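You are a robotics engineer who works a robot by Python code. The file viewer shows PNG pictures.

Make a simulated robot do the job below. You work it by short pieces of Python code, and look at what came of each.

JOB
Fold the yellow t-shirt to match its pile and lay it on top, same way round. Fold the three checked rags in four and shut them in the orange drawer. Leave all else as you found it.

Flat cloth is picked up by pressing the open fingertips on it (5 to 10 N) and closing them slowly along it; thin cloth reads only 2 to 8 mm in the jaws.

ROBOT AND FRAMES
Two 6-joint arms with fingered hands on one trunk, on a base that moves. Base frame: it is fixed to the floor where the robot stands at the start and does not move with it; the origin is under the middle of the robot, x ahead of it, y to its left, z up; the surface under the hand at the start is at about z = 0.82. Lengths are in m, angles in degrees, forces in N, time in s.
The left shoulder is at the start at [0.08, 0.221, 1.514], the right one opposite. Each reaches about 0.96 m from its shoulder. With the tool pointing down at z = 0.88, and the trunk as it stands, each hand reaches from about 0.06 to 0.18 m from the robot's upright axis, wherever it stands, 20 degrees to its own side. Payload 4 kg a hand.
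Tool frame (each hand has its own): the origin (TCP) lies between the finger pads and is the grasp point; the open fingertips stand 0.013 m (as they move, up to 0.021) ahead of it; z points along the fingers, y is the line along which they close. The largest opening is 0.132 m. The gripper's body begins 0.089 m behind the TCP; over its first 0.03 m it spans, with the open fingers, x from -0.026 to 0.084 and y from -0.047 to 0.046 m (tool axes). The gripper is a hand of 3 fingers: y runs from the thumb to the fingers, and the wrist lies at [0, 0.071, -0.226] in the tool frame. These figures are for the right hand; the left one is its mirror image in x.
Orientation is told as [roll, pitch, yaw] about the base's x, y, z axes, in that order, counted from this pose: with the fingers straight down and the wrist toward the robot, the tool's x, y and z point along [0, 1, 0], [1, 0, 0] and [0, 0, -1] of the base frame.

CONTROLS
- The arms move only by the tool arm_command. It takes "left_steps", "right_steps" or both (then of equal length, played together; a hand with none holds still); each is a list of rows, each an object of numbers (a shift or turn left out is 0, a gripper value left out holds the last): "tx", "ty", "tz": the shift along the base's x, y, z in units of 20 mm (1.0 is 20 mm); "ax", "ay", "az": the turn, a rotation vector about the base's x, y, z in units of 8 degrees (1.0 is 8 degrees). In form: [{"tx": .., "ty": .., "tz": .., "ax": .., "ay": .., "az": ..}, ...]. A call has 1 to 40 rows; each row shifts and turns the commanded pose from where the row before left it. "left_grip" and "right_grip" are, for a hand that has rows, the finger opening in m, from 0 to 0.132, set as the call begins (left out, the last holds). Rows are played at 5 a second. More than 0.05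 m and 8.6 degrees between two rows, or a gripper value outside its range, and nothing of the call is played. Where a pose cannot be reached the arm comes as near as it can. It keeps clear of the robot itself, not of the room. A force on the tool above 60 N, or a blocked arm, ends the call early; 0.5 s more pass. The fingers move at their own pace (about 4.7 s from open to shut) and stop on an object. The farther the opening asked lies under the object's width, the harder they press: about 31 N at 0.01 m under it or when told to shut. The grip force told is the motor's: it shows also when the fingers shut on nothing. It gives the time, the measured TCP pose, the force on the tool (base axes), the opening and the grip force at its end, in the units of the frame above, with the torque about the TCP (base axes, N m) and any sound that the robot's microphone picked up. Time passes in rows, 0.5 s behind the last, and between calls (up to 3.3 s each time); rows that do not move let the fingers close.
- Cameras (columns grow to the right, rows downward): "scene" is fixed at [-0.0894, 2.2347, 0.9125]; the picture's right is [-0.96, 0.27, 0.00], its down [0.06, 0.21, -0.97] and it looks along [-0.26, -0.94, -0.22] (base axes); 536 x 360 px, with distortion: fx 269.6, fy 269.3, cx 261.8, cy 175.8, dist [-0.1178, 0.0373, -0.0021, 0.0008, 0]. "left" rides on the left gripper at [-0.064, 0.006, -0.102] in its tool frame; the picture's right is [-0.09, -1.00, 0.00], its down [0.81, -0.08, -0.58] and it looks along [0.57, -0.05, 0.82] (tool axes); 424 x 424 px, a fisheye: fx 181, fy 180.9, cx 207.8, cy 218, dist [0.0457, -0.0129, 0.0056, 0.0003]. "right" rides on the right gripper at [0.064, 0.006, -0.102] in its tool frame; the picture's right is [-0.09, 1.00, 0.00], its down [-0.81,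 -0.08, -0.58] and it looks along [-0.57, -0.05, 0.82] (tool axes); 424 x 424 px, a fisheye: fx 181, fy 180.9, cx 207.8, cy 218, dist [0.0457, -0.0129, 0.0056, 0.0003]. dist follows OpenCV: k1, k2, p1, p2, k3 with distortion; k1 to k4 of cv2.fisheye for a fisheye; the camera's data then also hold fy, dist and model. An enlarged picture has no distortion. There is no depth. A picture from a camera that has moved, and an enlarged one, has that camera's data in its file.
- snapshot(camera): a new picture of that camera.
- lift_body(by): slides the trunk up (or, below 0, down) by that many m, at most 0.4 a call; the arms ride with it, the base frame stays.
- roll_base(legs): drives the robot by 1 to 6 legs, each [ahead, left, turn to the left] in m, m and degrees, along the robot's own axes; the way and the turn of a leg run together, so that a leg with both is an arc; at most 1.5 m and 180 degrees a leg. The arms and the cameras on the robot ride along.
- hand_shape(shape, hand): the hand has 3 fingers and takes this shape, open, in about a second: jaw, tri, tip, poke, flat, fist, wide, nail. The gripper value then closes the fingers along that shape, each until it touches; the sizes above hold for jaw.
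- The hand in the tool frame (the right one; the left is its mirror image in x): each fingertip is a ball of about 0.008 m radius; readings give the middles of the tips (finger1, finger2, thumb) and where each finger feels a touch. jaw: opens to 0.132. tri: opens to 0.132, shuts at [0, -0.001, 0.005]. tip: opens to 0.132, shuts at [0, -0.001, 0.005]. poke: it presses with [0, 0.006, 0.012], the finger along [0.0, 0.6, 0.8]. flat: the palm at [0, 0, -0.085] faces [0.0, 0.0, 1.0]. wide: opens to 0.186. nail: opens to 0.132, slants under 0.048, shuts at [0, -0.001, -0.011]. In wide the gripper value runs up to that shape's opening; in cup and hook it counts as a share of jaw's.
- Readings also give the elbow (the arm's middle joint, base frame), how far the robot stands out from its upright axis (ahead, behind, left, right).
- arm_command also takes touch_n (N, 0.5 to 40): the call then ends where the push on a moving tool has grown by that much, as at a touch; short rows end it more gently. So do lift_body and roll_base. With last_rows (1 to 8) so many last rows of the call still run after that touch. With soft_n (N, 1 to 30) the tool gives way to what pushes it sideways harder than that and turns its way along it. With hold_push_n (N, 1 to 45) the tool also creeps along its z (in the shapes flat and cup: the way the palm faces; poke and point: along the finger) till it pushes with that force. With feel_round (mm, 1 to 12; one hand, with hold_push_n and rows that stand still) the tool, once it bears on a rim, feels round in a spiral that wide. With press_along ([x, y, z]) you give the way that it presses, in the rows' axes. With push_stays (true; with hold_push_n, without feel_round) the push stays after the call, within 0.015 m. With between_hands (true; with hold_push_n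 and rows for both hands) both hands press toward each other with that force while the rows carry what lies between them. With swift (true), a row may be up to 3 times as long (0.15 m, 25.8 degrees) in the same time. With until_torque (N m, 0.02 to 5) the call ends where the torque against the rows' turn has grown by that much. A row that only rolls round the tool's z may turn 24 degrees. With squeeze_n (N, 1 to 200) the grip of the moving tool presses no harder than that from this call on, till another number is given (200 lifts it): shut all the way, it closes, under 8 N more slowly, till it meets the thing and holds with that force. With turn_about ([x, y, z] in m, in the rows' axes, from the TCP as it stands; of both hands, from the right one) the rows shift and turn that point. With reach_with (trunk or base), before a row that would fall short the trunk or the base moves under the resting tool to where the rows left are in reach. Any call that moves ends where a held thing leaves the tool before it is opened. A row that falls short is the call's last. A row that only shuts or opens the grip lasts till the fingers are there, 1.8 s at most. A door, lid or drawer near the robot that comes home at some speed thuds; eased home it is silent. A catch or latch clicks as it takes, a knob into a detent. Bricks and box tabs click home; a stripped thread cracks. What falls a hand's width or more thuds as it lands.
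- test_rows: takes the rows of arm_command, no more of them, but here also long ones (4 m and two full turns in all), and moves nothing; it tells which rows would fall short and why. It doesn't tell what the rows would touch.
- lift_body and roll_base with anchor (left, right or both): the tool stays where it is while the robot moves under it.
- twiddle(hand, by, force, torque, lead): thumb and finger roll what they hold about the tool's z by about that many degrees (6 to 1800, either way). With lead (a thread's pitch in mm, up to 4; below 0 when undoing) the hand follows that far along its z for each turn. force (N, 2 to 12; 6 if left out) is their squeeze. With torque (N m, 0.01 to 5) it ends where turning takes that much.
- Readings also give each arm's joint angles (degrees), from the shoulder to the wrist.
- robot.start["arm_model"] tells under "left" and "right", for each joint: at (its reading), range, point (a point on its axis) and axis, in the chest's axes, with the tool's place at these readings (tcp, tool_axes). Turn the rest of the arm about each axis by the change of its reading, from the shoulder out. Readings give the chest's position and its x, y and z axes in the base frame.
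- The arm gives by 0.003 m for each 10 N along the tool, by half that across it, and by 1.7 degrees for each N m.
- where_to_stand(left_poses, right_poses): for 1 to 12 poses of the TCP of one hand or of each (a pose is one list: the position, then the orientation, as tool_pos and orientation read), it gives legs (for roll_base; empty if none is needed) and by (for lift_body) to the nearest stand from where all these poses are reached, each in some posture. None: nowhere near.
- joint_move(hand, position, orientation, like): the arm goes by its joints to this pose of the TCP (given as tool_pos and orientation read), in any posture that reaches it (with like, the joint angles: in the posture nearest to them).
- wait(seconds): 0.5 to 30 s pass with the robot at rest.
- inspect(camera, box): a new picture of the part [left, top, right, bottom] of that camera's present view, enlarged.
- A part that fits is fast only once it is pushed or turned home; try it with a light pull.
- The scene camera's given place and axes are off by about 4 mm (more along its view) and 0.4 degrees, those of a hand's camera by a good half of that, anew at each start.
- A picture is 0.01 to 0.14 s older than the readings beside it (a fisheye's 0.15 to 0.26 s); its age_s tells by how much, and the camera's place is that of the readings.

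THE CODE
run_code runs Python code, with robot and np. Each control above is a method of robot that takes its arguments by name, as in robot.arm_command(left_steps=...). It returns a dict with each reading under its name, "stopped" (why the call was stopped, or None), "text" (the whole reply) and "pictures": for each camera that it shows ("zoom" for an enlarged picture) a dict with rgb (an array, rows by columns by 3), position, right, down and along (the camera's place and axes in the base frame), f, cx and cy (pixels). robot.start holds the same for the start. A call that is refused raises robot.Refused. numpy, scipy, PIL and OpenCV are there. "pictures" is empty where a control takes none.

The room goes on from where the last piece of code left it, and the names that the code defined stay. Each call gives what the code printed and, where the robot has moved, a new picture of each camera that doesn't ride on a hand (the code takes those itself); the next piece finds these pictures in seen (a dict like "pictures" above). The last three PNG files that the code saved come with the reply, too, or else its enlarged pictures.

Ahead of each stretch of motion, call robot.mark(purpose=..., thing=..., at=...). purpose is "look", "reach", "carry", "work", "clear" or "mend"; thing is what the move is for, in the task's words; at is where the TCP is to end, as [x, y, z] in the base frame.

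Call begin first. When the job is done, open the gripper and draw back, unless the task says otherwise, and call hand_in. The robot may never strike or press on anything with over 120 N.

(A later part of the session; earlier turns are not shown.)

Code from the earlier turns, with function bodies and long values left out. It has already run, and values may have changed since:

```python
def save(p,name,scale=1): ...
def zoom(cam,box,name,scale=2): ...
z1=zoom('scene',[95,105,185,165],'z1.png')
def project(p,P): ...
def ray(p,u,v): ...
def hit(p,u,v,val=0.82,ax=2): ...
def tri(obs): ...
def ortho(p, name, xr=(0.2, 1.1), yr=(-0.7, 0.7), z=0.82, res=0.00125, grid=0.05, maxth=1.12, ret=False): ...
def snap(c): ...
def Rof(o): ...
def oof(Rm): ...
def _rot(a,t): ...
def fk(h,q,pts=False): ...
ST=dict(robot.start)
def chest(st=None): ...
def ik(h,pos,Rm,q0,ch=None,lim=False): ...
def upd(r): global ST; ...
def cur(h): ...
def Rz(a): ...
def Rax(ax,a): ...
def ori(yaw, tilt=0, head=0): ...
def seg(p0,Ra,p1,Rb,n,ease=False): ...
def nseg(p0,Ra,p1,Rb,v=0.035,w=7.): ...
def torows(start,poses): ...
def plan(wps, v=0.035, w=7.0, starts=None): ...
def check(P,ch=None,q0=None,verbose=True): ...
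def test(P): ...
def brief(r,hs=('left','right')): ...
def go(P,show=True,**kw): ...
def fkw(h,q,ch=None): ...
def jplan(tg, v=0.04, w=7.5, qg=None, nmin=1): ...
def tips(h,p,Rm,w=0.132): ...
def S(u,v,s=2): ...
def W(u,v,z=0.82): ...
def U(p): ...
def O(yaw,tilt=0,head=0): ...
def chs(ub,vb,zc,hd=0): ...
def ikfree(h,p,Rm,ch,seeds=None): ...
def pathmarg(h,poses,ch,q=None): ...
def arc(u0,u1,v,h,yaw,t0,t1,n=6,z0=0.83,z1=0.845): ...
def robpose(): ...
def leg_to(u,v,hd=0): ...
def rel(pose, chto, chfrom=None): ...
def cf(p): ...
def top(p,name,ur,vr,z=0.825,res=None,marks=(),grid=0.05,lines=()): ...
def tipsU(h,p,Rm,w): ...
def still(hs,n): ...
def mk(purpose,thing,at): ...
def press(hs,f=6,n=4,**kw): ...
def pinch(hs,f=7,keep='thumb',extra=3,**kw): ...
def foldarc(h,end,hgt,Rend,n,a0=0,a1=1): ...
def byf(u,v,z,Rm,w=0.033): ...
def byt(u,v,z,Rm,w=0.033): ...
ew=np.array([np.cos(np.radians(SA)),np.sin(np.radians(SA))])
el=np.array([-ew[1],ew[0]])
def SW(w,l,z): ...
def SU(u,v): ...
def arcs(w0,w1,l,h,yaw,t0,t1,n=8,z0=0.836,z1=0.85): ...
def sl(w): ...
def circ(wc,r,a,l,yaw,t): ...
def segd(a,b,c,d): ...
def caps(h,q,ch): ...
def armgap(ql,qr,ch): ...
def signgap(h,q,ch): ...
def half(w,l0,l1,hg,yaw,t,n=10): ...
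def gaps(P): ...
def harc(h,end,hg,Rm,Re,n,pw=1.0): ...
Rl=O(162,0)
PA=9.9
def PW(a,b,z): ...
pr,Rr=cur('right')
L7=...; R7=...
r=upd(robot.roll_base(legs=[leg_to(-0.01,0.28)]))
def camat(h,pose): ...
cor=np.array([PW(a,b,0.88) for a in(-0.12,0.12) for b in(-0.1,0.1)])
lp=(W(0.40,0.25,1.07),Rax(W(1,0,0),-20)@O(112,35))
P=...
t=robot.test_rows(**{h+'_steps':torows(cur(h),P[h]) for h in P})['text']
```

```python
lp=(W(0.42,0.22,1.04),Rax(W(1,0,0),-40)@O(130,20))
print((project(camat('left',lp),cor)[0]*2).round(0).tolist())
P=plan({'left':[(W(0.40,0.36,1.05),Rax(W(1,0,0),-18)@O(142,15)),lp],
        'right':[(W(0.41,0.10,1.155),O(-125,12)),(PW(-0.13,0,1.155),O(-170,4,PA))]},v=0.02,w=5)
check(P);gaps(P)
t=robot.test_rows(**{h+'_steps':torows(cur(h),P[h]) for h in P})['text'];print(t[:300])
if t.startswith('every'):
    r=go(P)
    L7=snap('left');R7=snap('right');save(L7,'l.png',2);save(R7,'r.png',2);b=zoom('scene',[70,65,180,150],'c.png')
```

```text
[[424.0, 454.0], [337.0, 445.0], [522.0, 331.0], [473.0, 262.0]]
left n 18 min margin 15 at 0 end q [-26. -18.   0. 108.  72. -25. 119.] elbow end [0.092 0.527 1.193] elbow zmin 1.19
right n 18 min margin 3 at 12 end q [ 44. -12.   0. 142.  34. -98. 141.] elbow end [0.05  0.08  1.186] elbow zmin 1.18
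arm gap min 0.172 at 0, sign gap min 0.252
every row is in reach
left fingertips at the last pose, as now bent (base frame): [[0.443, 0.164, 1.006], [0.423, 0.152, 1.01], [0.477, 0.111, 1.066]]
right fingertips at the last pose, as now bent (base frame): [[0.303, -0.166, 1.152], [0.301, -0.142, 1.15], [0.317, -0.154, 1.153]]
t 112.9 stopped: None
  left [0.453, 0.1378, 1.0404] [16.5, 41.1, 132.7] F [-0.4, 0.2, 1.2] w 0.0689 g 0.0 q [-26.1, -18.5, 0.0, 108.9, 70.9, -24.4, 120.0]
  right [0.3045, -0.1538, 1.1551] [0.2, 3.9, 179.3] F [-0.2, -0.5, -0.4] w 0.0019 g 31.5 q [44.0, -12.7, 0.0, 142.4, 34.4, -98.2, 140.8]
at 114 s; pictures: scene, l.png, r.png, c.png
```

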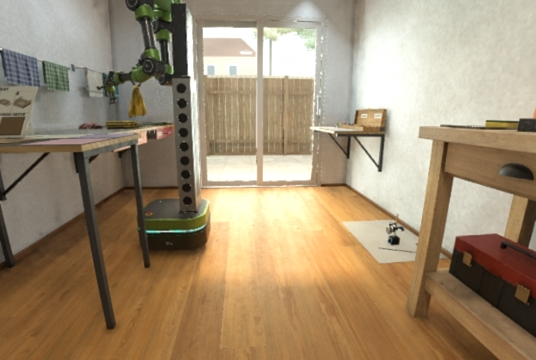

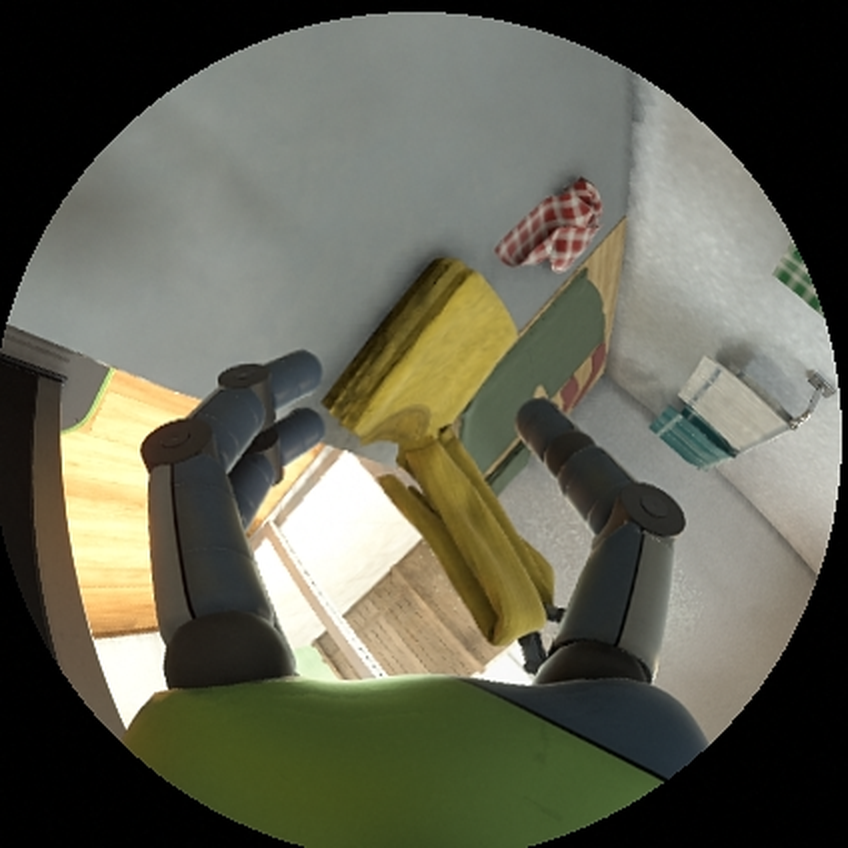

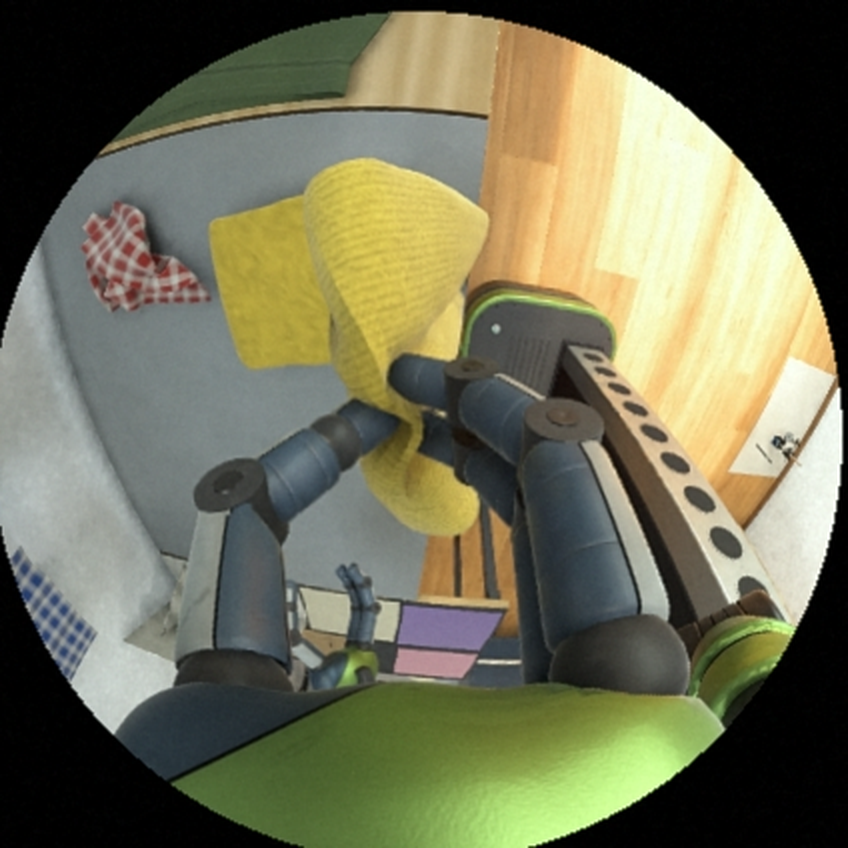

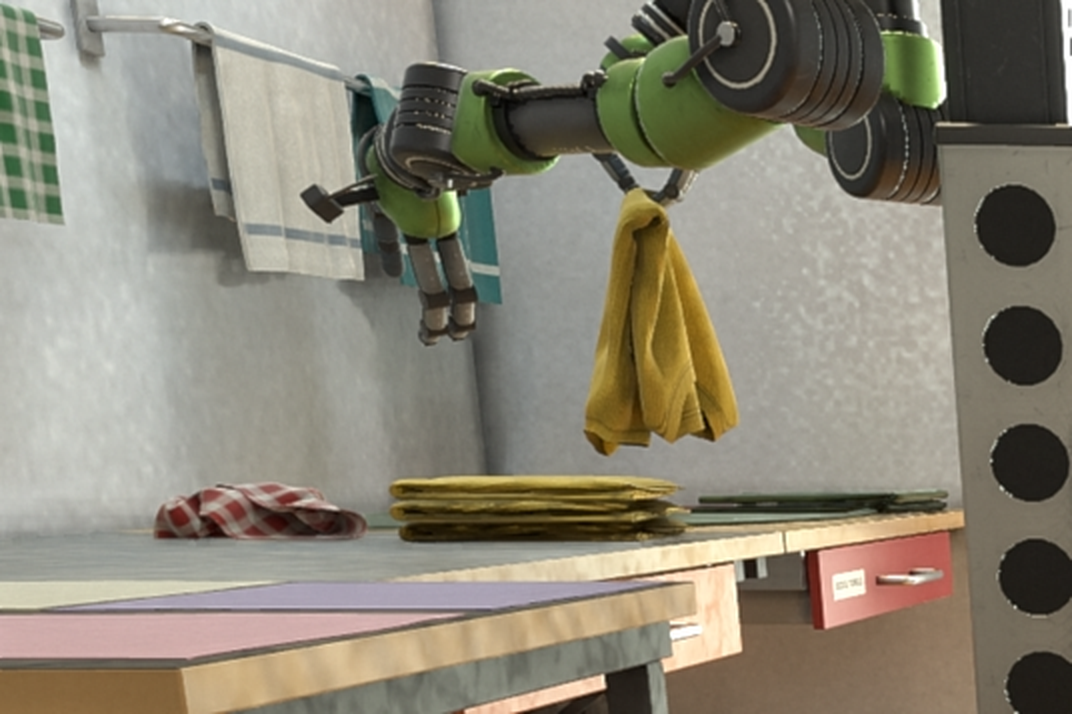

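```python
a=zoom('left',[170,195,300,335],'a.png');b=zoom('scene',[120,82,155,122],'b.png')
for nm,px in(('hem low',(607,455)),('hem side',(585,432)),('collar mid',(670,443)),('collar far',(738,422))):
    print(nm,hit(b if False else zoom('scene',[70,65,180,150],'tmp.png'),*S(*px),-0.155,1))
import os;os.remove('tmp.png')
```

```text
hem low [ 0.363 -0.155  0.898]
hem side [ 0.381 -0.155  0.921]
collar mid [ 0.302 -0.155  0.91 ]
collar far [ 0.235 -0.155  0.931]
at 116 s; pictures: a.png, b.png
```

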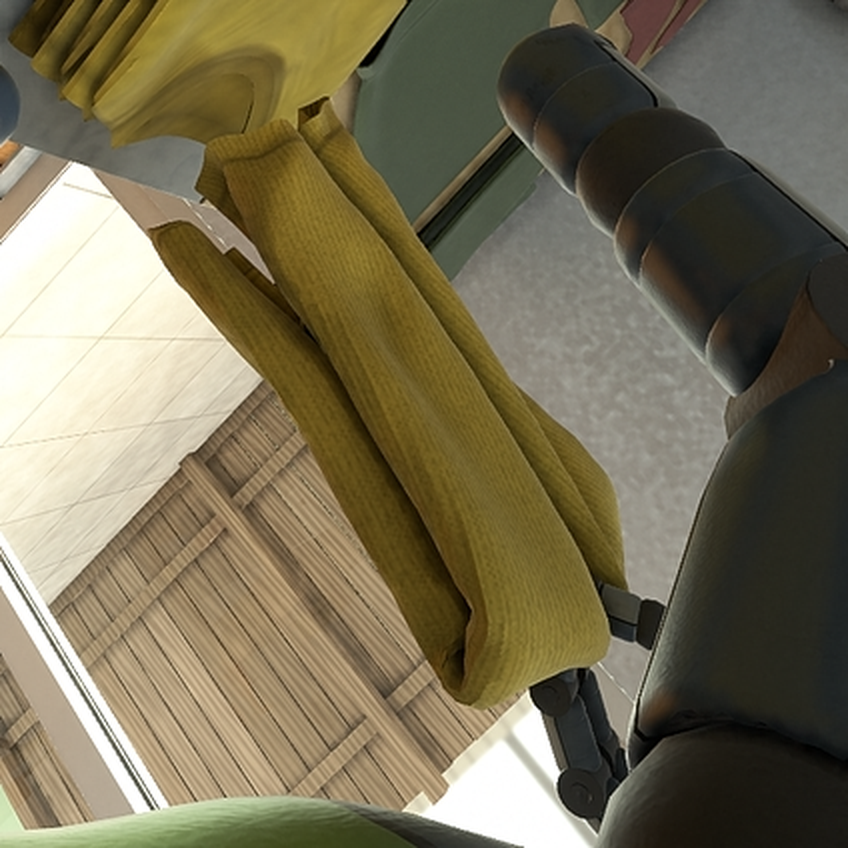

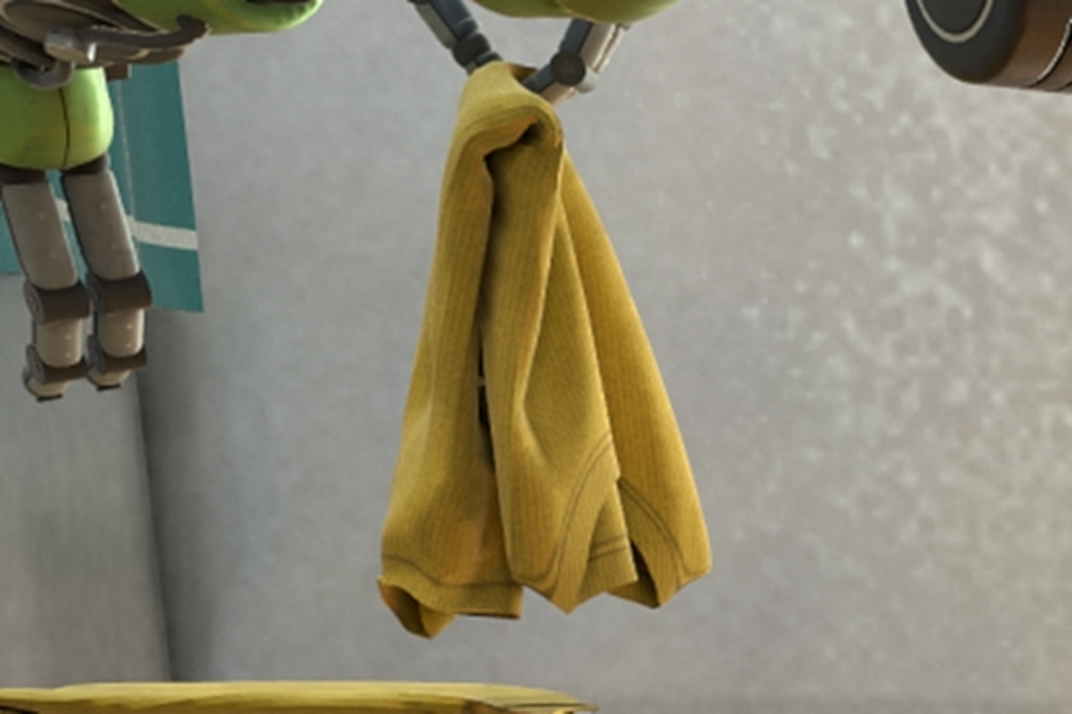

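```python
wp=[(PW(-0.158,0,1.148),O(-170,2,PA)),(PW(-0.15,0,1.128),O(-170,0,PA)),(PW(-0.115,0,1.112),O(-170,-4,PA)),(PW(-0.05,0,1.075),O(-170,-12,PA)),(PW(0.01,0,1.025),O(-170,-20,PA)),(PW(0.05,0,0.985),O(-170,-25,PA))]
P=plan({'right':wp},v=0.014,w=4);check(P);gaps(P)
t=robot.test_rows(right_steps=torows(cur('right'),P['right']))['text'];print(t[:300])
if t.startswith('every'):
    r=go(P)
    a=zoom('left',[150,100,320,270],'a.png');R7=snap('right');save(R7,'r.png',2);b=zoom('scene',[95,90,170,145],'c.png')
```

```text
right n 25 min margin 3 at 2 end q [ 14.  16.   0.  81.   6. -84. 156.] elbow end [ 0.204 -0.015  1.212] elbow zmin 1.18
arm gap min 0.218 at 24, sign gap min 0.659
every row is in reach
right fingertips at the last pose, as now bent (base frame): [[0.482, -0.17, 0.983], [0.479, -0.146, 0.982], [0.493, -0.158, 0.978]]
t 121.3 stopped: None
  right [0.4848, -0.1573, 0.9846] [0.2, -24.6, 179.1] F [0.0, -0.7, -0.6] w 0.0019 g 30.8 q [14.3, 15.3, 0.0, 82.9, 6.2, -83.9, 156.0]
at 121 s; pictures: scene, a.png, r.png, c.png
```

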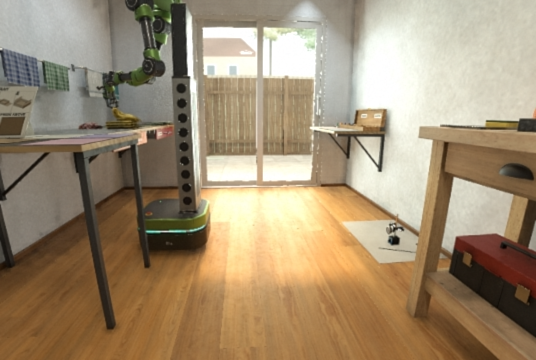

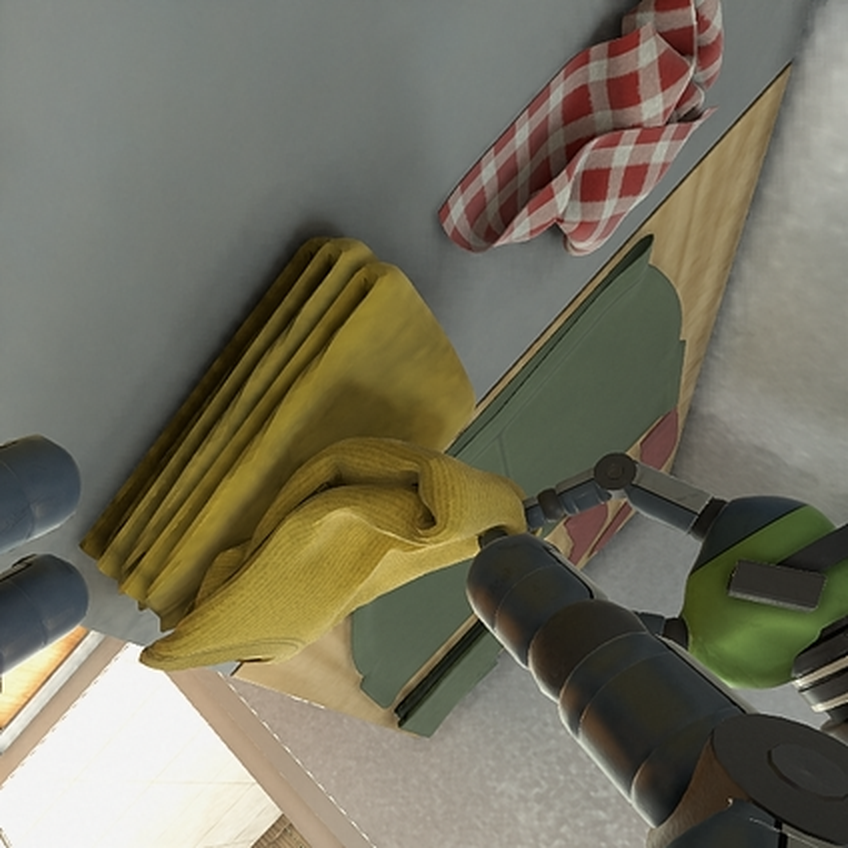

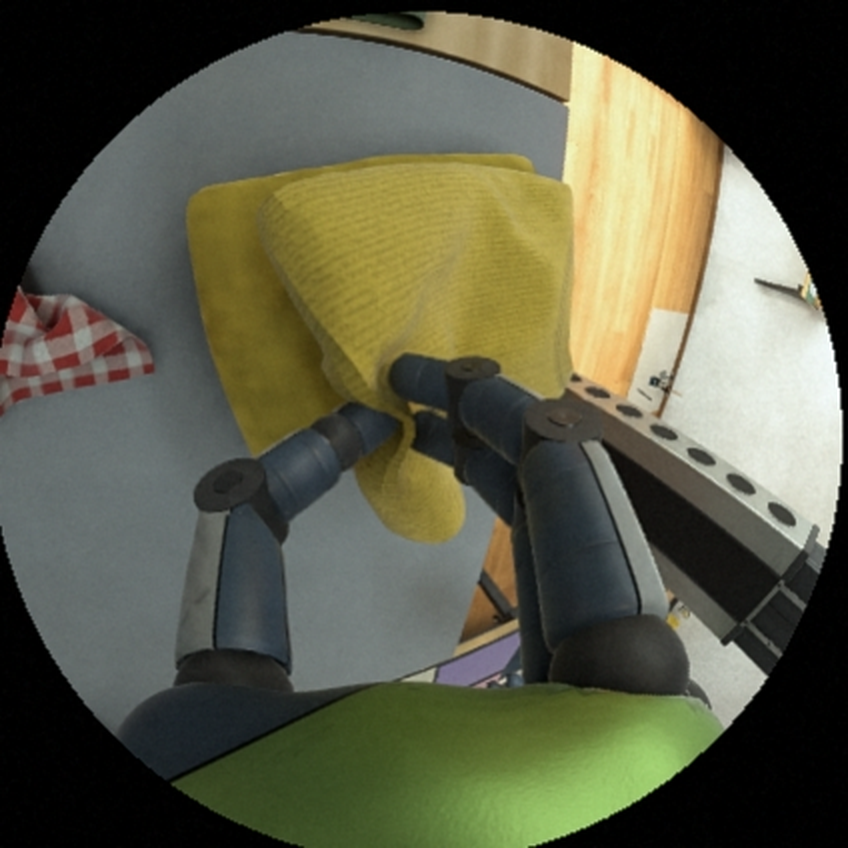

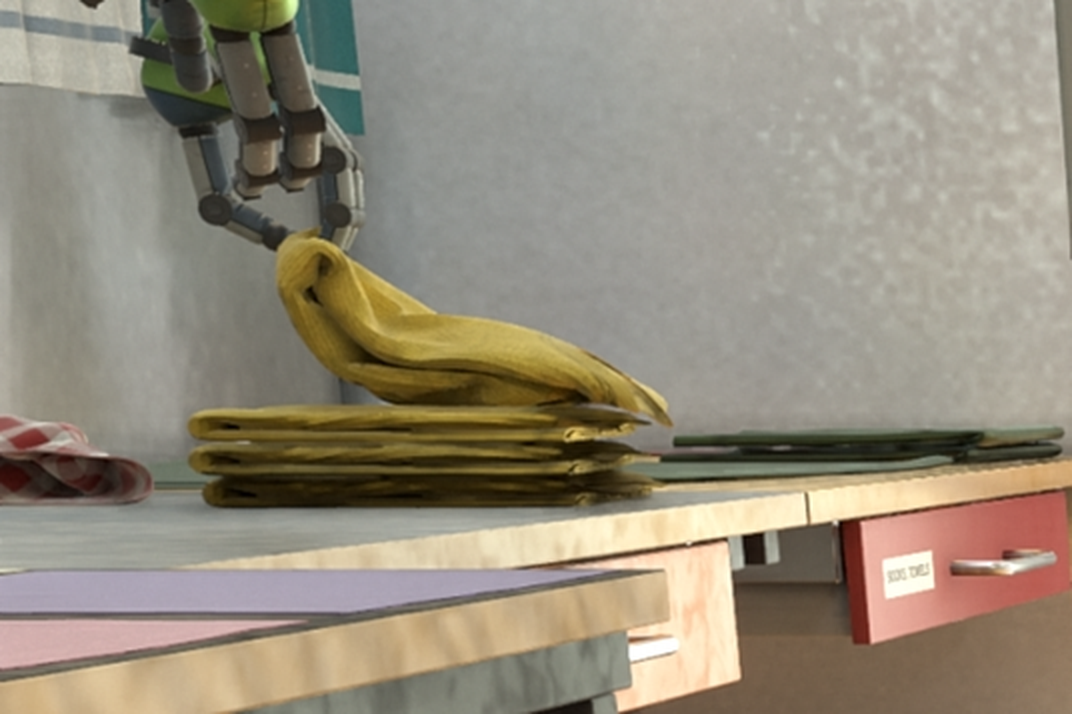

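```python
wp=[(PW(0.088,0,0.95),O(-170,-28,PA)),(PW(0.112,0,0.915),O(-170,-30,PA))]
P=plan({'right':wp},v=0.012,w=4);check(P)
r=go(P)
a=zoom('left',[140,100,310,270],'a.png');R7=snap('right');b=zoom('scene',[95,90,170,145],'c.png')
ortho(R7,'b.png',xr=(0.25,0.65),yr=(-0.36,0.04),z=0.895,res=0.0005)
```

```text
right n 9 min margin 13 at 6 end q [ 11.  34.   0.  41.   4. -66. 158.] elbow end [ 0.3   -0.044  1.271] elbow zmin 1.21
t 123.6 stopped: None
  right [0.5469, -0.1594, 0.9154] [-0.4, -30.3, 178.9] F [-0.4, -0.8, -0.8] w 0.0019 g 31.3 q [11.1, 33.3, 0.0, 42.6, 4.0, -66.8, 158.3]
at 124 s; pictures: scene, a.png, c.png, b.png
```

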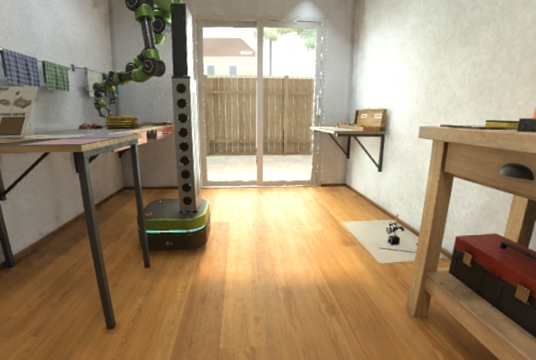

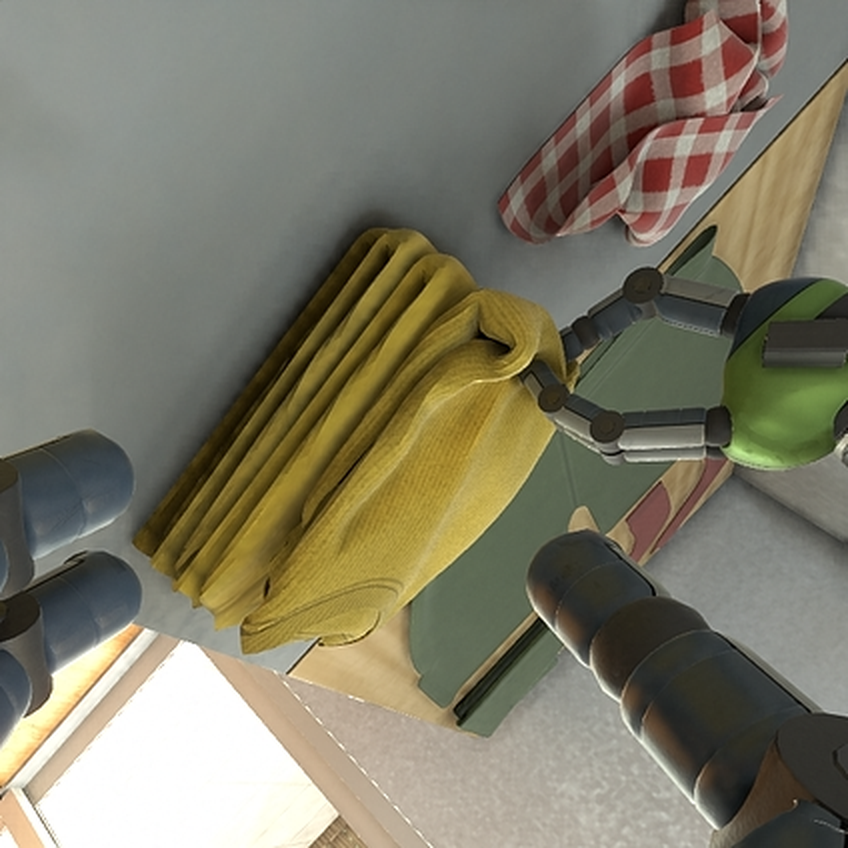

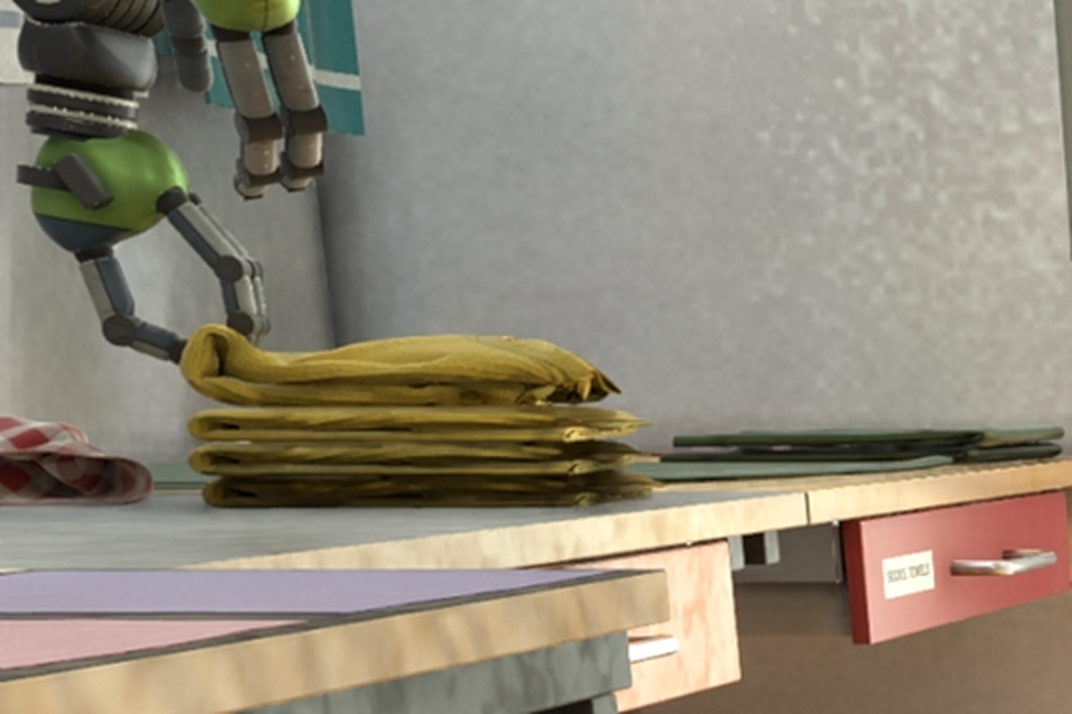

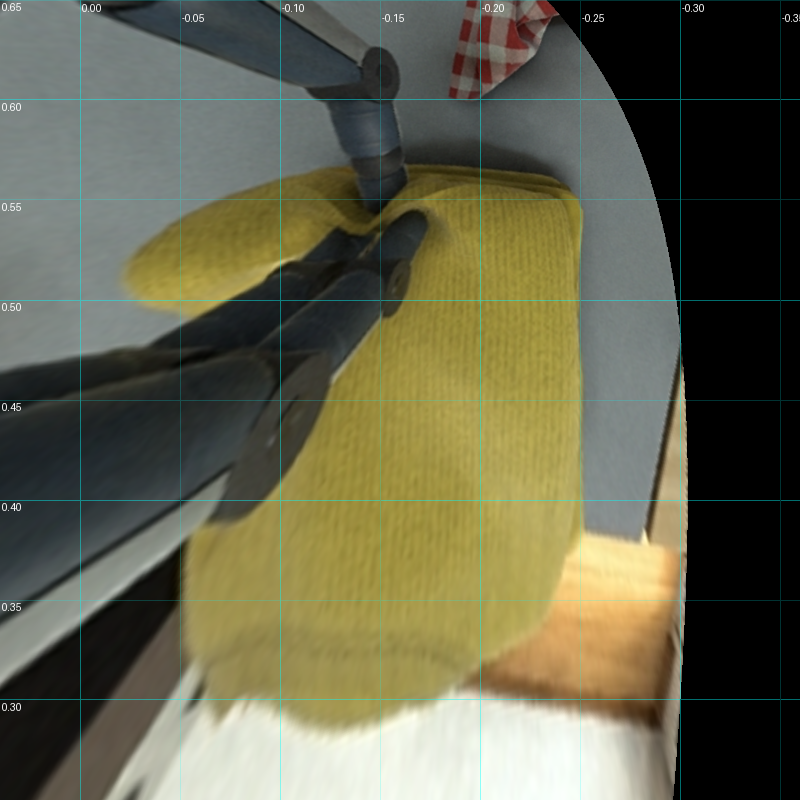

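```python
mk('clear','yellow t-shirt',PW(0.03,0,1.08))
P={'right':[cur('right')]*3+plan({'right':[(PW(0.122,0,0.95),O(-170,-25,PA)),(PW(0.09,0,1.02),O(-150,0,PA)),(PW(0.06,0,1.08),O(-110,25,PA))]},v=0.025,w=7)['right']}
check(P)
r=go(P,right_grip=0.10)
R7=snap('right');b=zoom('scene',[95,90,170,145],'c.png');a=zoom('left',[140,100,310,270],'a.png')
ortho(R7,'b.png',xr=(0.25,0.65),yr=(-0.36,0.04),z=0.90,res=0.0005)
```

```text
right n 17 min margin 13 at 0 end q [ 31.   3.   0. 107.  56. -96.  84.] elbow end [0.118 0.006 1.188] elbow zmin 1.19
t 128.5 stopped: None
  right [0.495, -0.1578, 1.0806] [22.2, 12.4, -118.6] F [0.8, -0.1, 0.6] w 0.1015 g 0.0 q [31.8, 2.6, 0.0, 107.6, 56.2, -95.9, 84.0]
at 129 s; pictures: scene, c.png, a.png, b.png
```

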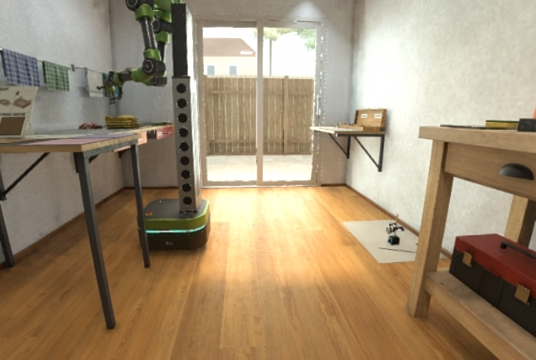

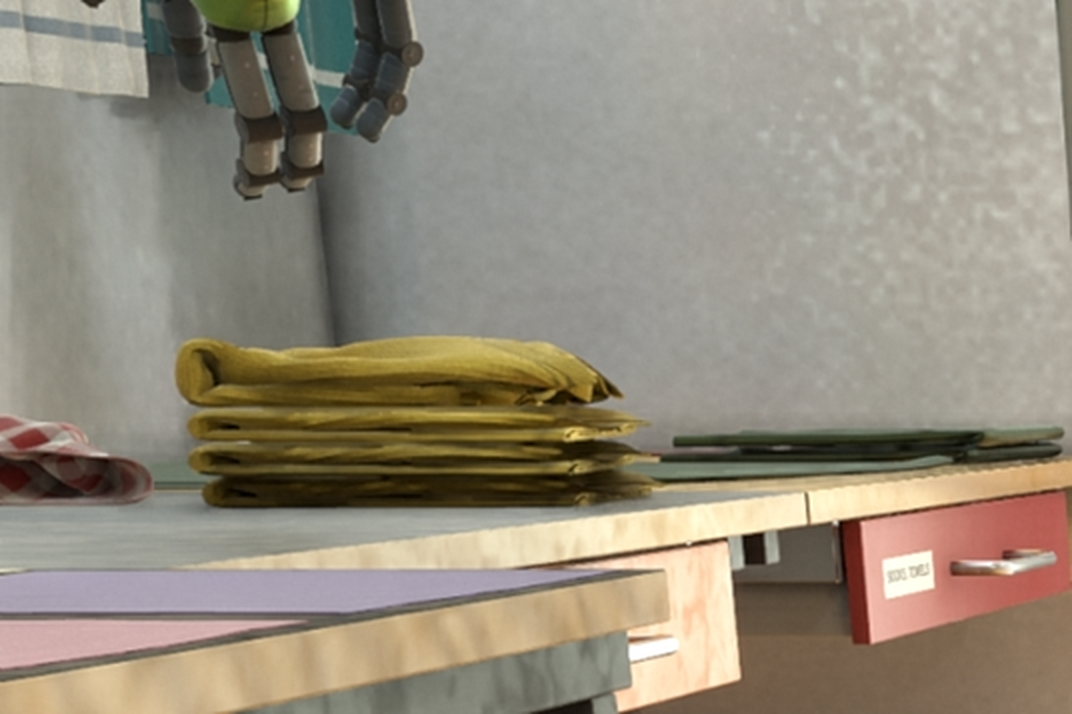

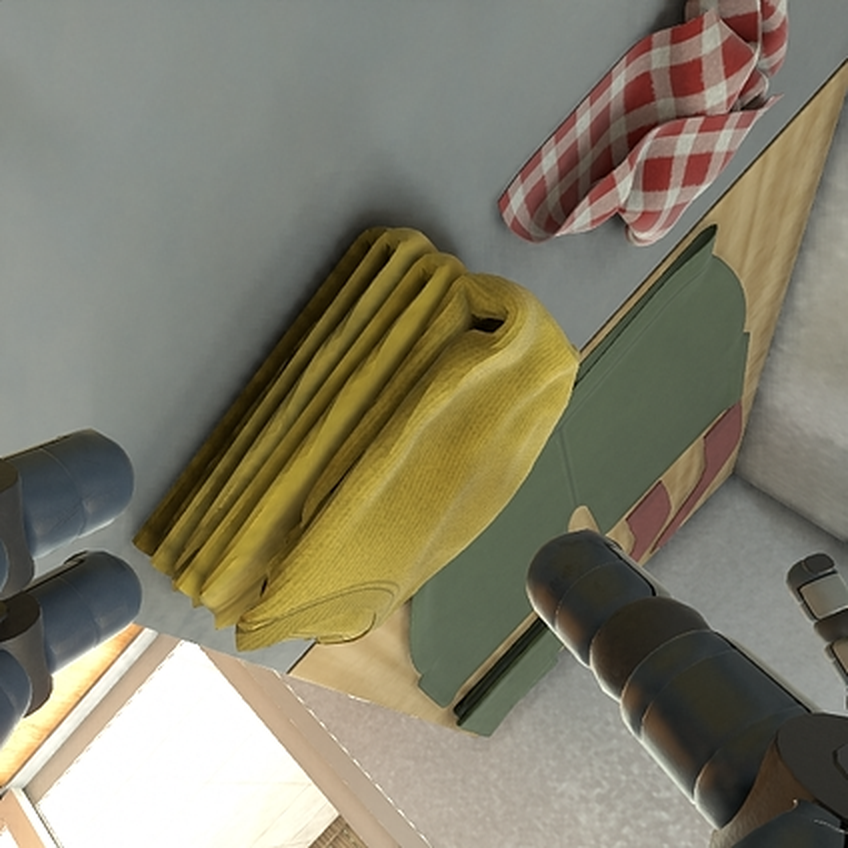

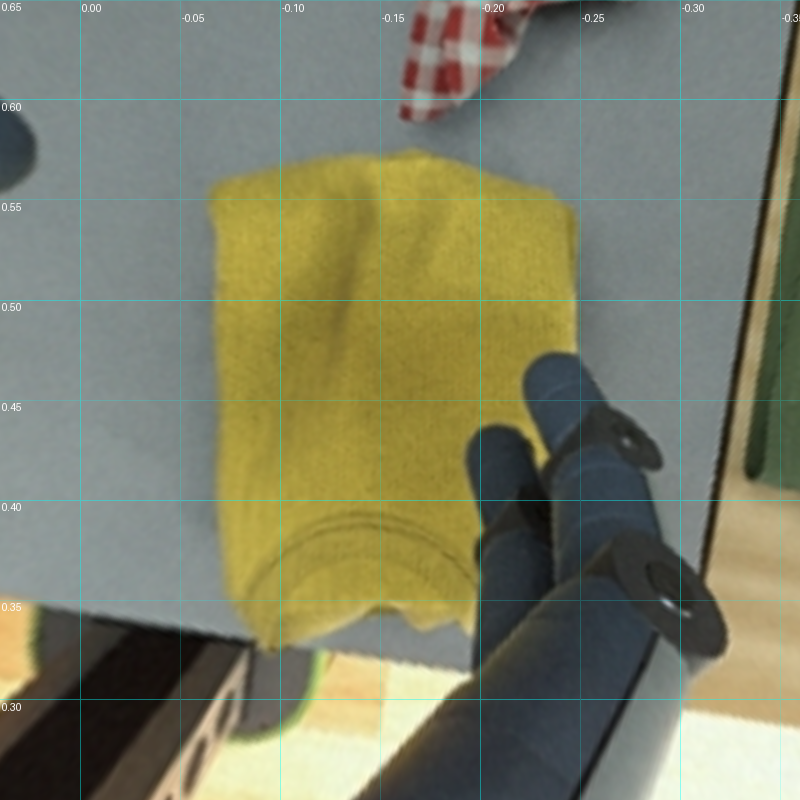

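```python
print((project(R7,np.array([[0.45,-0.157,0.9],[0.71,-0.22,0.84]]))[0]).round(0))
a=zoom('right',[140,100,340,300],'a.png');save(R7,'r.png',2)
uv=project(R7,np.array([0.71,-0.22,0.84]))[0]
b=zoom('right',[int(uv[0]-55),int(max(uv[1]-55,0)),int(uv[0]+55),int(max(uv[1]-55,0)+110)],'b.png');zr2=b
```

```text
[[248. 211.]
 [204.  84.]]
at 129 s; pictures: a.png, r.png, b.png
```

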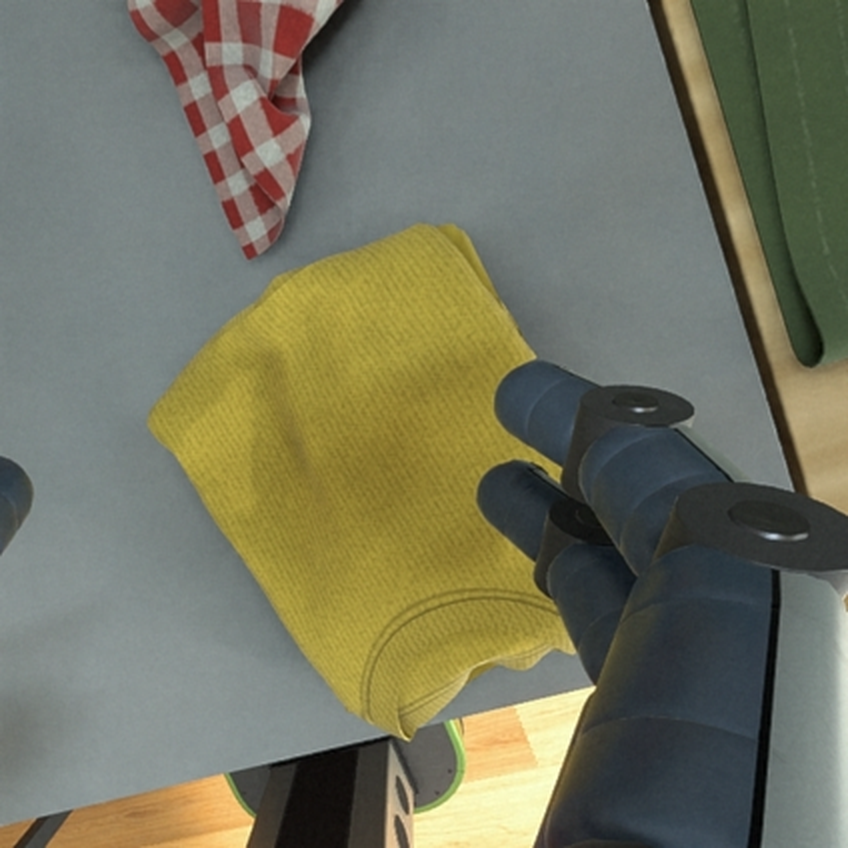

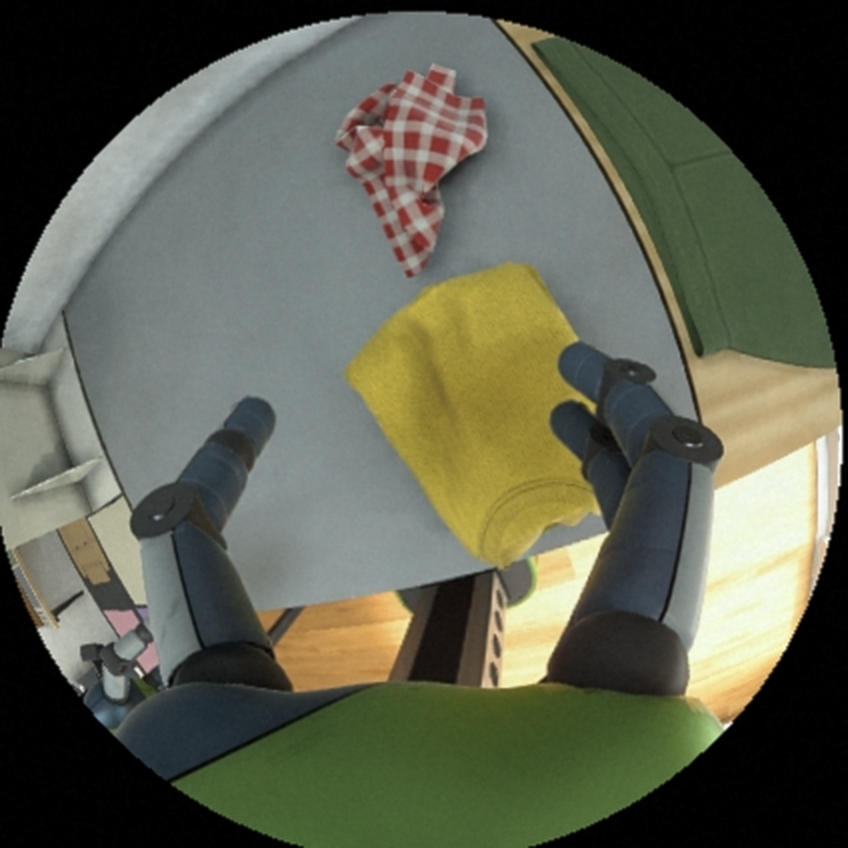

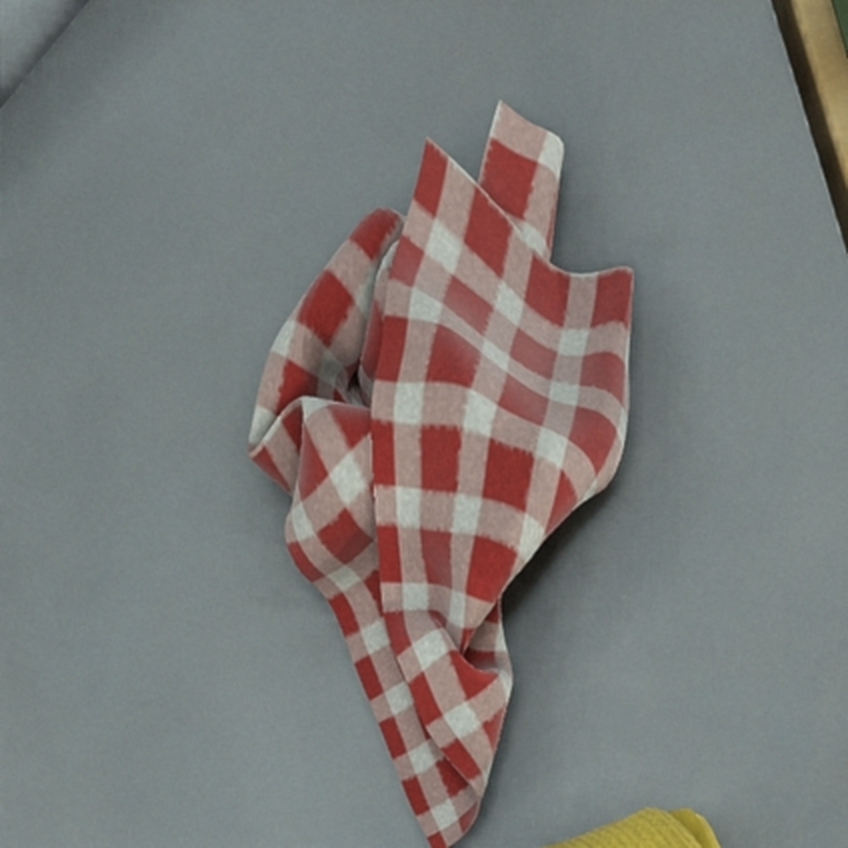

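```python
zd=zoom('scene',[108,128,168,168],'a.png',2)
for uu in(0.287,0.30):
    print(uu,[hit(cf(z1),*S(*px),uu,0) for px in((632,450),(622,325),(240,555),(748,417),(925,282),(930,370))])
print('counter edge bottom',hit(cf(z1),*S(693,306),0.287,0),hit(cf(z1),*S(692,281),0.287,0))
print('handle end',[hit(cf(z1),*S(573,418),uu,0) for uu in(0.25,0.26)])
zr3=zoom('scene',[0,40,75,100],'b.png',2)
```

```text
0.287 [array([ 0.287, -0.131,  0.691]), array([ 0.287, -0.136,  0.784]), array([0.287, 0.491, 0.695]), array([ 0.287, -0.416,  0.691]), array([ 0.287, -1.044,  0.777]), array([ 0.287, -1.037,  0.686])]
0.3 [array([ 0.3  , -0.169,  0.687]), array([ 0.3  , -0.174,  0.782]), array([0.3  , 0.464, 0.691]), array([ 0.3  , -0.458,  0.687]), array([ 0.3  , -1.096,  0.775]), array([ 0.3  , -1.09 ,  0.682])]
counter edge bottom [ 0.287 -0.301  0.79 ] [ 0.287 -0.304  0.809]
handle end [array([0.25 , 0.083, 0.734]), array([0.26 , 0.055, 0.731])]
at 129 s; pictures: a.png, b.png
```

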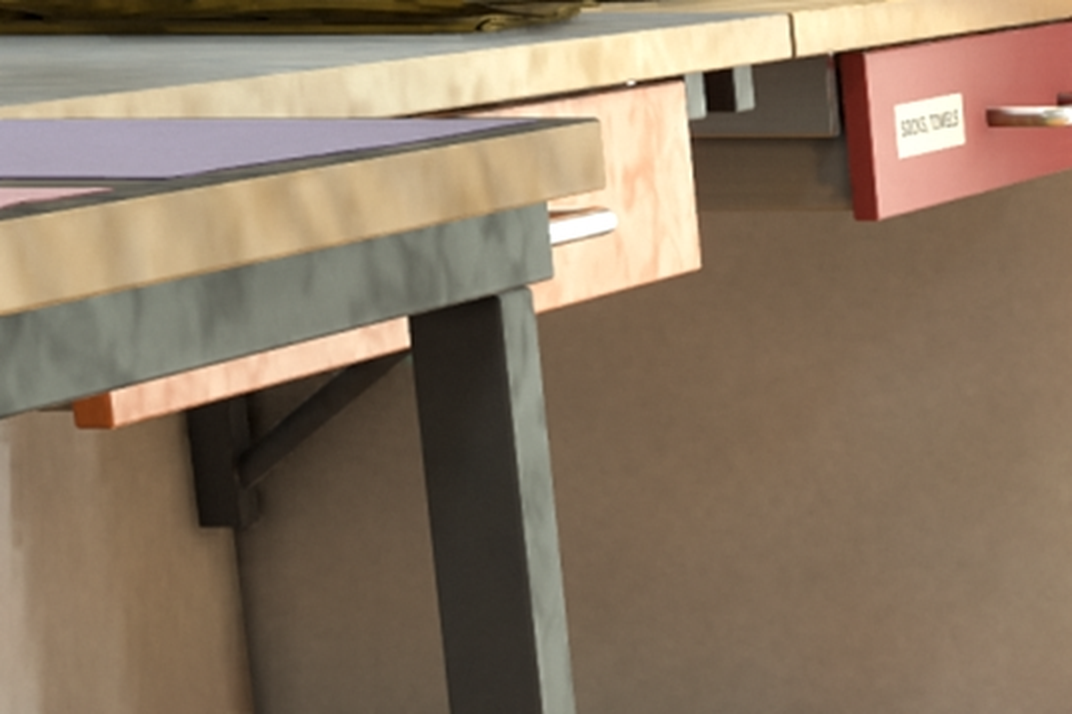

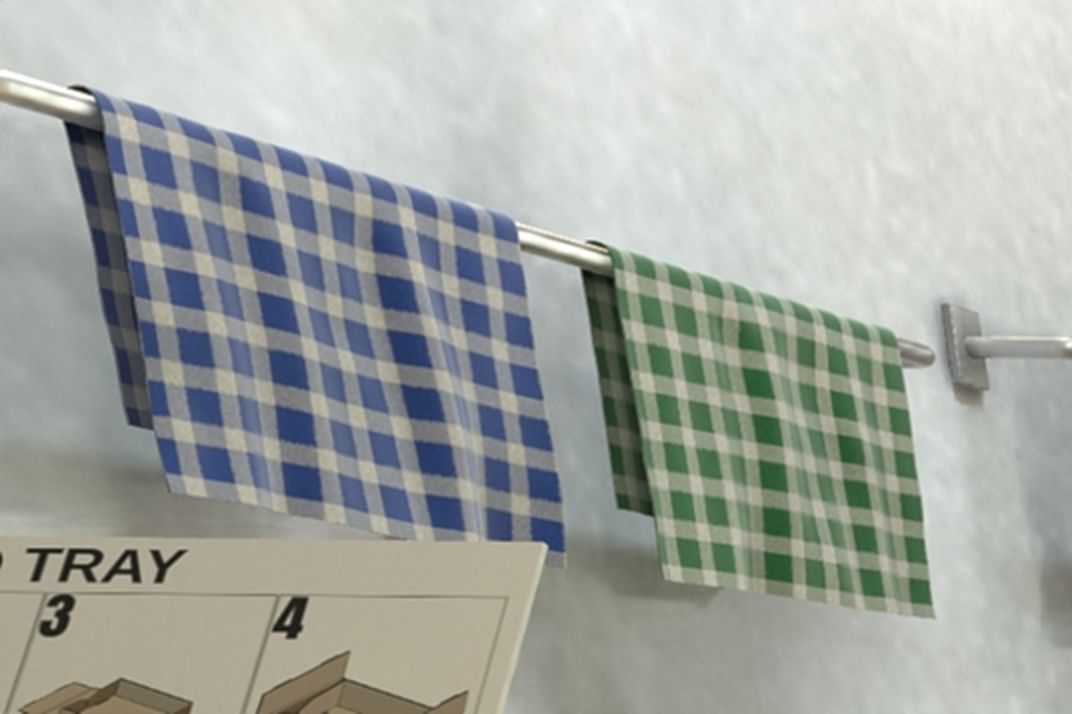

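```python
Rg=O(0,125)
def seedq(h): return [0,20,0,70,0,-10,0]
def pm(h,poses,ch,q=None):
    q=np.array(q if q is not None else seedq(h),float);Q=[];m=[]
    for p,Rm in poses:
        q,e,mg=ik(h,p,Rm,q,ch);Q.append(q);m.append(mg if e<1e-3 else -99)
    return min(m),np.array(Q)
def dirv(a): return np.array([np.cos(np.radians(a)),np.sin(np.radians(a))])
def pair(c,z,d,sp,tilt,yl=0,yr=0):
    n=dirv(d+90)*sp/2
    return {'left':(W(*(np.array(c)+n),z),O(d+yl,tilt,d)),'right':(W(*(np.array(c)-n),z),O(d+yr,tilt,d))}
def chain(keys,v=0.03,w=6):
    return plan({h:[k[h] for k in keys[1:]] for h in('left','right')},v=v,w=w,starts=keys[0])
for zc in(1.45,1.55):
    for ub in(0.0,0.08,0.14):
        ch=chs(ub,0.30,zc);K=pair((0.907,0.345),1.145,0,0.235,125)
        print(zc,ub,[(int(pm(h,[K[h]],ch)[0]),pm(h,[K[h]],ch)[1].round(0).tolist()) for h in K])
c=np.array([0.49,0.33]);d=-45;e=c-0.0975*dirv(d);f=c+0.0975*dirv(d)
for zc in(1.45,1.55):
  for ub,hd in((-0.05,0),(-0.12,0),(-0.12,-15)):
    ch=chs(ub,0.30,zc,hd)
    keys=[pair((0.55,0.34),1.28,0,0.235,90),pair(e,1.225,d,0.235,75),pair(f,1.02,d,0.235,55),pair(e,0.86,d,0.235,48)]
    P=chain(keys);o={h:pm(h,P[h],ch,[0,0,0,110,0,-80,0]) for h in P}
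    print(zc,ub,hd,[int(o[h][0]) for h in o],'gap %.3f'%min(armgap(a,b,ch) for a,b in zip(o['left'][1],o['right'][1])),o['left'][1][-1].round(0),o['right'][1][-1].round(0))
```

```text
1.45 0.0 [(8, [[-5.0, 44.0, 0.0, 29.0, -156.0, -13.0, 157.0]]), (-99, [[-14.0, 55.0, 0.0, 8.0, -147.0, -25.0, 151.0]])]
1.45 0.08 [(62, [[-6.0, 24.0, 0.0, 64.0, -63.0, -7.0, 63.0]]), (56, [[-16.0, 27.0, 0.0, 59.0, -85.0, -16.0, 86.0]])]
1.45 0.14 [(67, [[-7.0, 13.0, 0.0, 80.0, -42.0, -11.0, 42.0]]), (72, [[-18.0, 17.0, 0.0, 75.0, -70.0, -19.0, 70.0]])]
1.55 0.0 [(-99, [[-5.0, 49.0, 0.0, 7.0, 7.0, 29.0, -5.0]]), (-99, [[-14.0, 49.0, 0.0, 7.0, -163.0, -29.0, 167.0]])]
1.55 0.08 [(29, [[-6.0, 32.0, 0.0, 32.0, 17.0, 21.0, -15.0]]), (-99, [[-16.0, 43.0, 0.0, 12.0, -150.0, -33.0, 156.0]])]
1.55 0.14 [(54, [[-7.0, 17.0, 0.0, 57.0, 33.0, 13.0, -32.0]]), (39, [[-18.0, 21.0, 0.0, 50.0, -124.0, -22.0, 128.0]])]
1.45 -0.05 0 [-6, -24] gap 0.016 [  7.   2.   0.  92.   6. -89. -52.] [-55.   2.   0.  92.  -8. -96. 100.]
1.45 -0.12 0 [-1, -18] gap 0.025 [  6.  13.   0.  78.   6. -86. -51.] [-48.   9.   0.  84.  -8. -93.  92.]
1.45 -0.12 -15 [-5, -13] gap 0.006 [ 26.   5.   0.  89.   7. -89. -55.] [-59.  17.   0.  73.  -8. -90.  89.]
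1.55 -0.05 0 [8, -14] gap 0.020 [  7.   5.   0.  72.   7. -72. -54.] [-55.   5.   0.  72.  -8. -78. 102.]
1.55 -0.12 0 [12, -8] gap 0.026 [  6.  17.   0.  55.   7. -67. -53.] [-48.  12.   0.  62.  -8. -75.  95.]
1.55 -0.12 -15 [8, -3] gap 0.017 [ 26.   8.   0.  67.   7. -71. -58.] [-59.  23.   0.  46.  -8. -69.  92.]
at 129 s; pictures: none, as the robot has not moved
```

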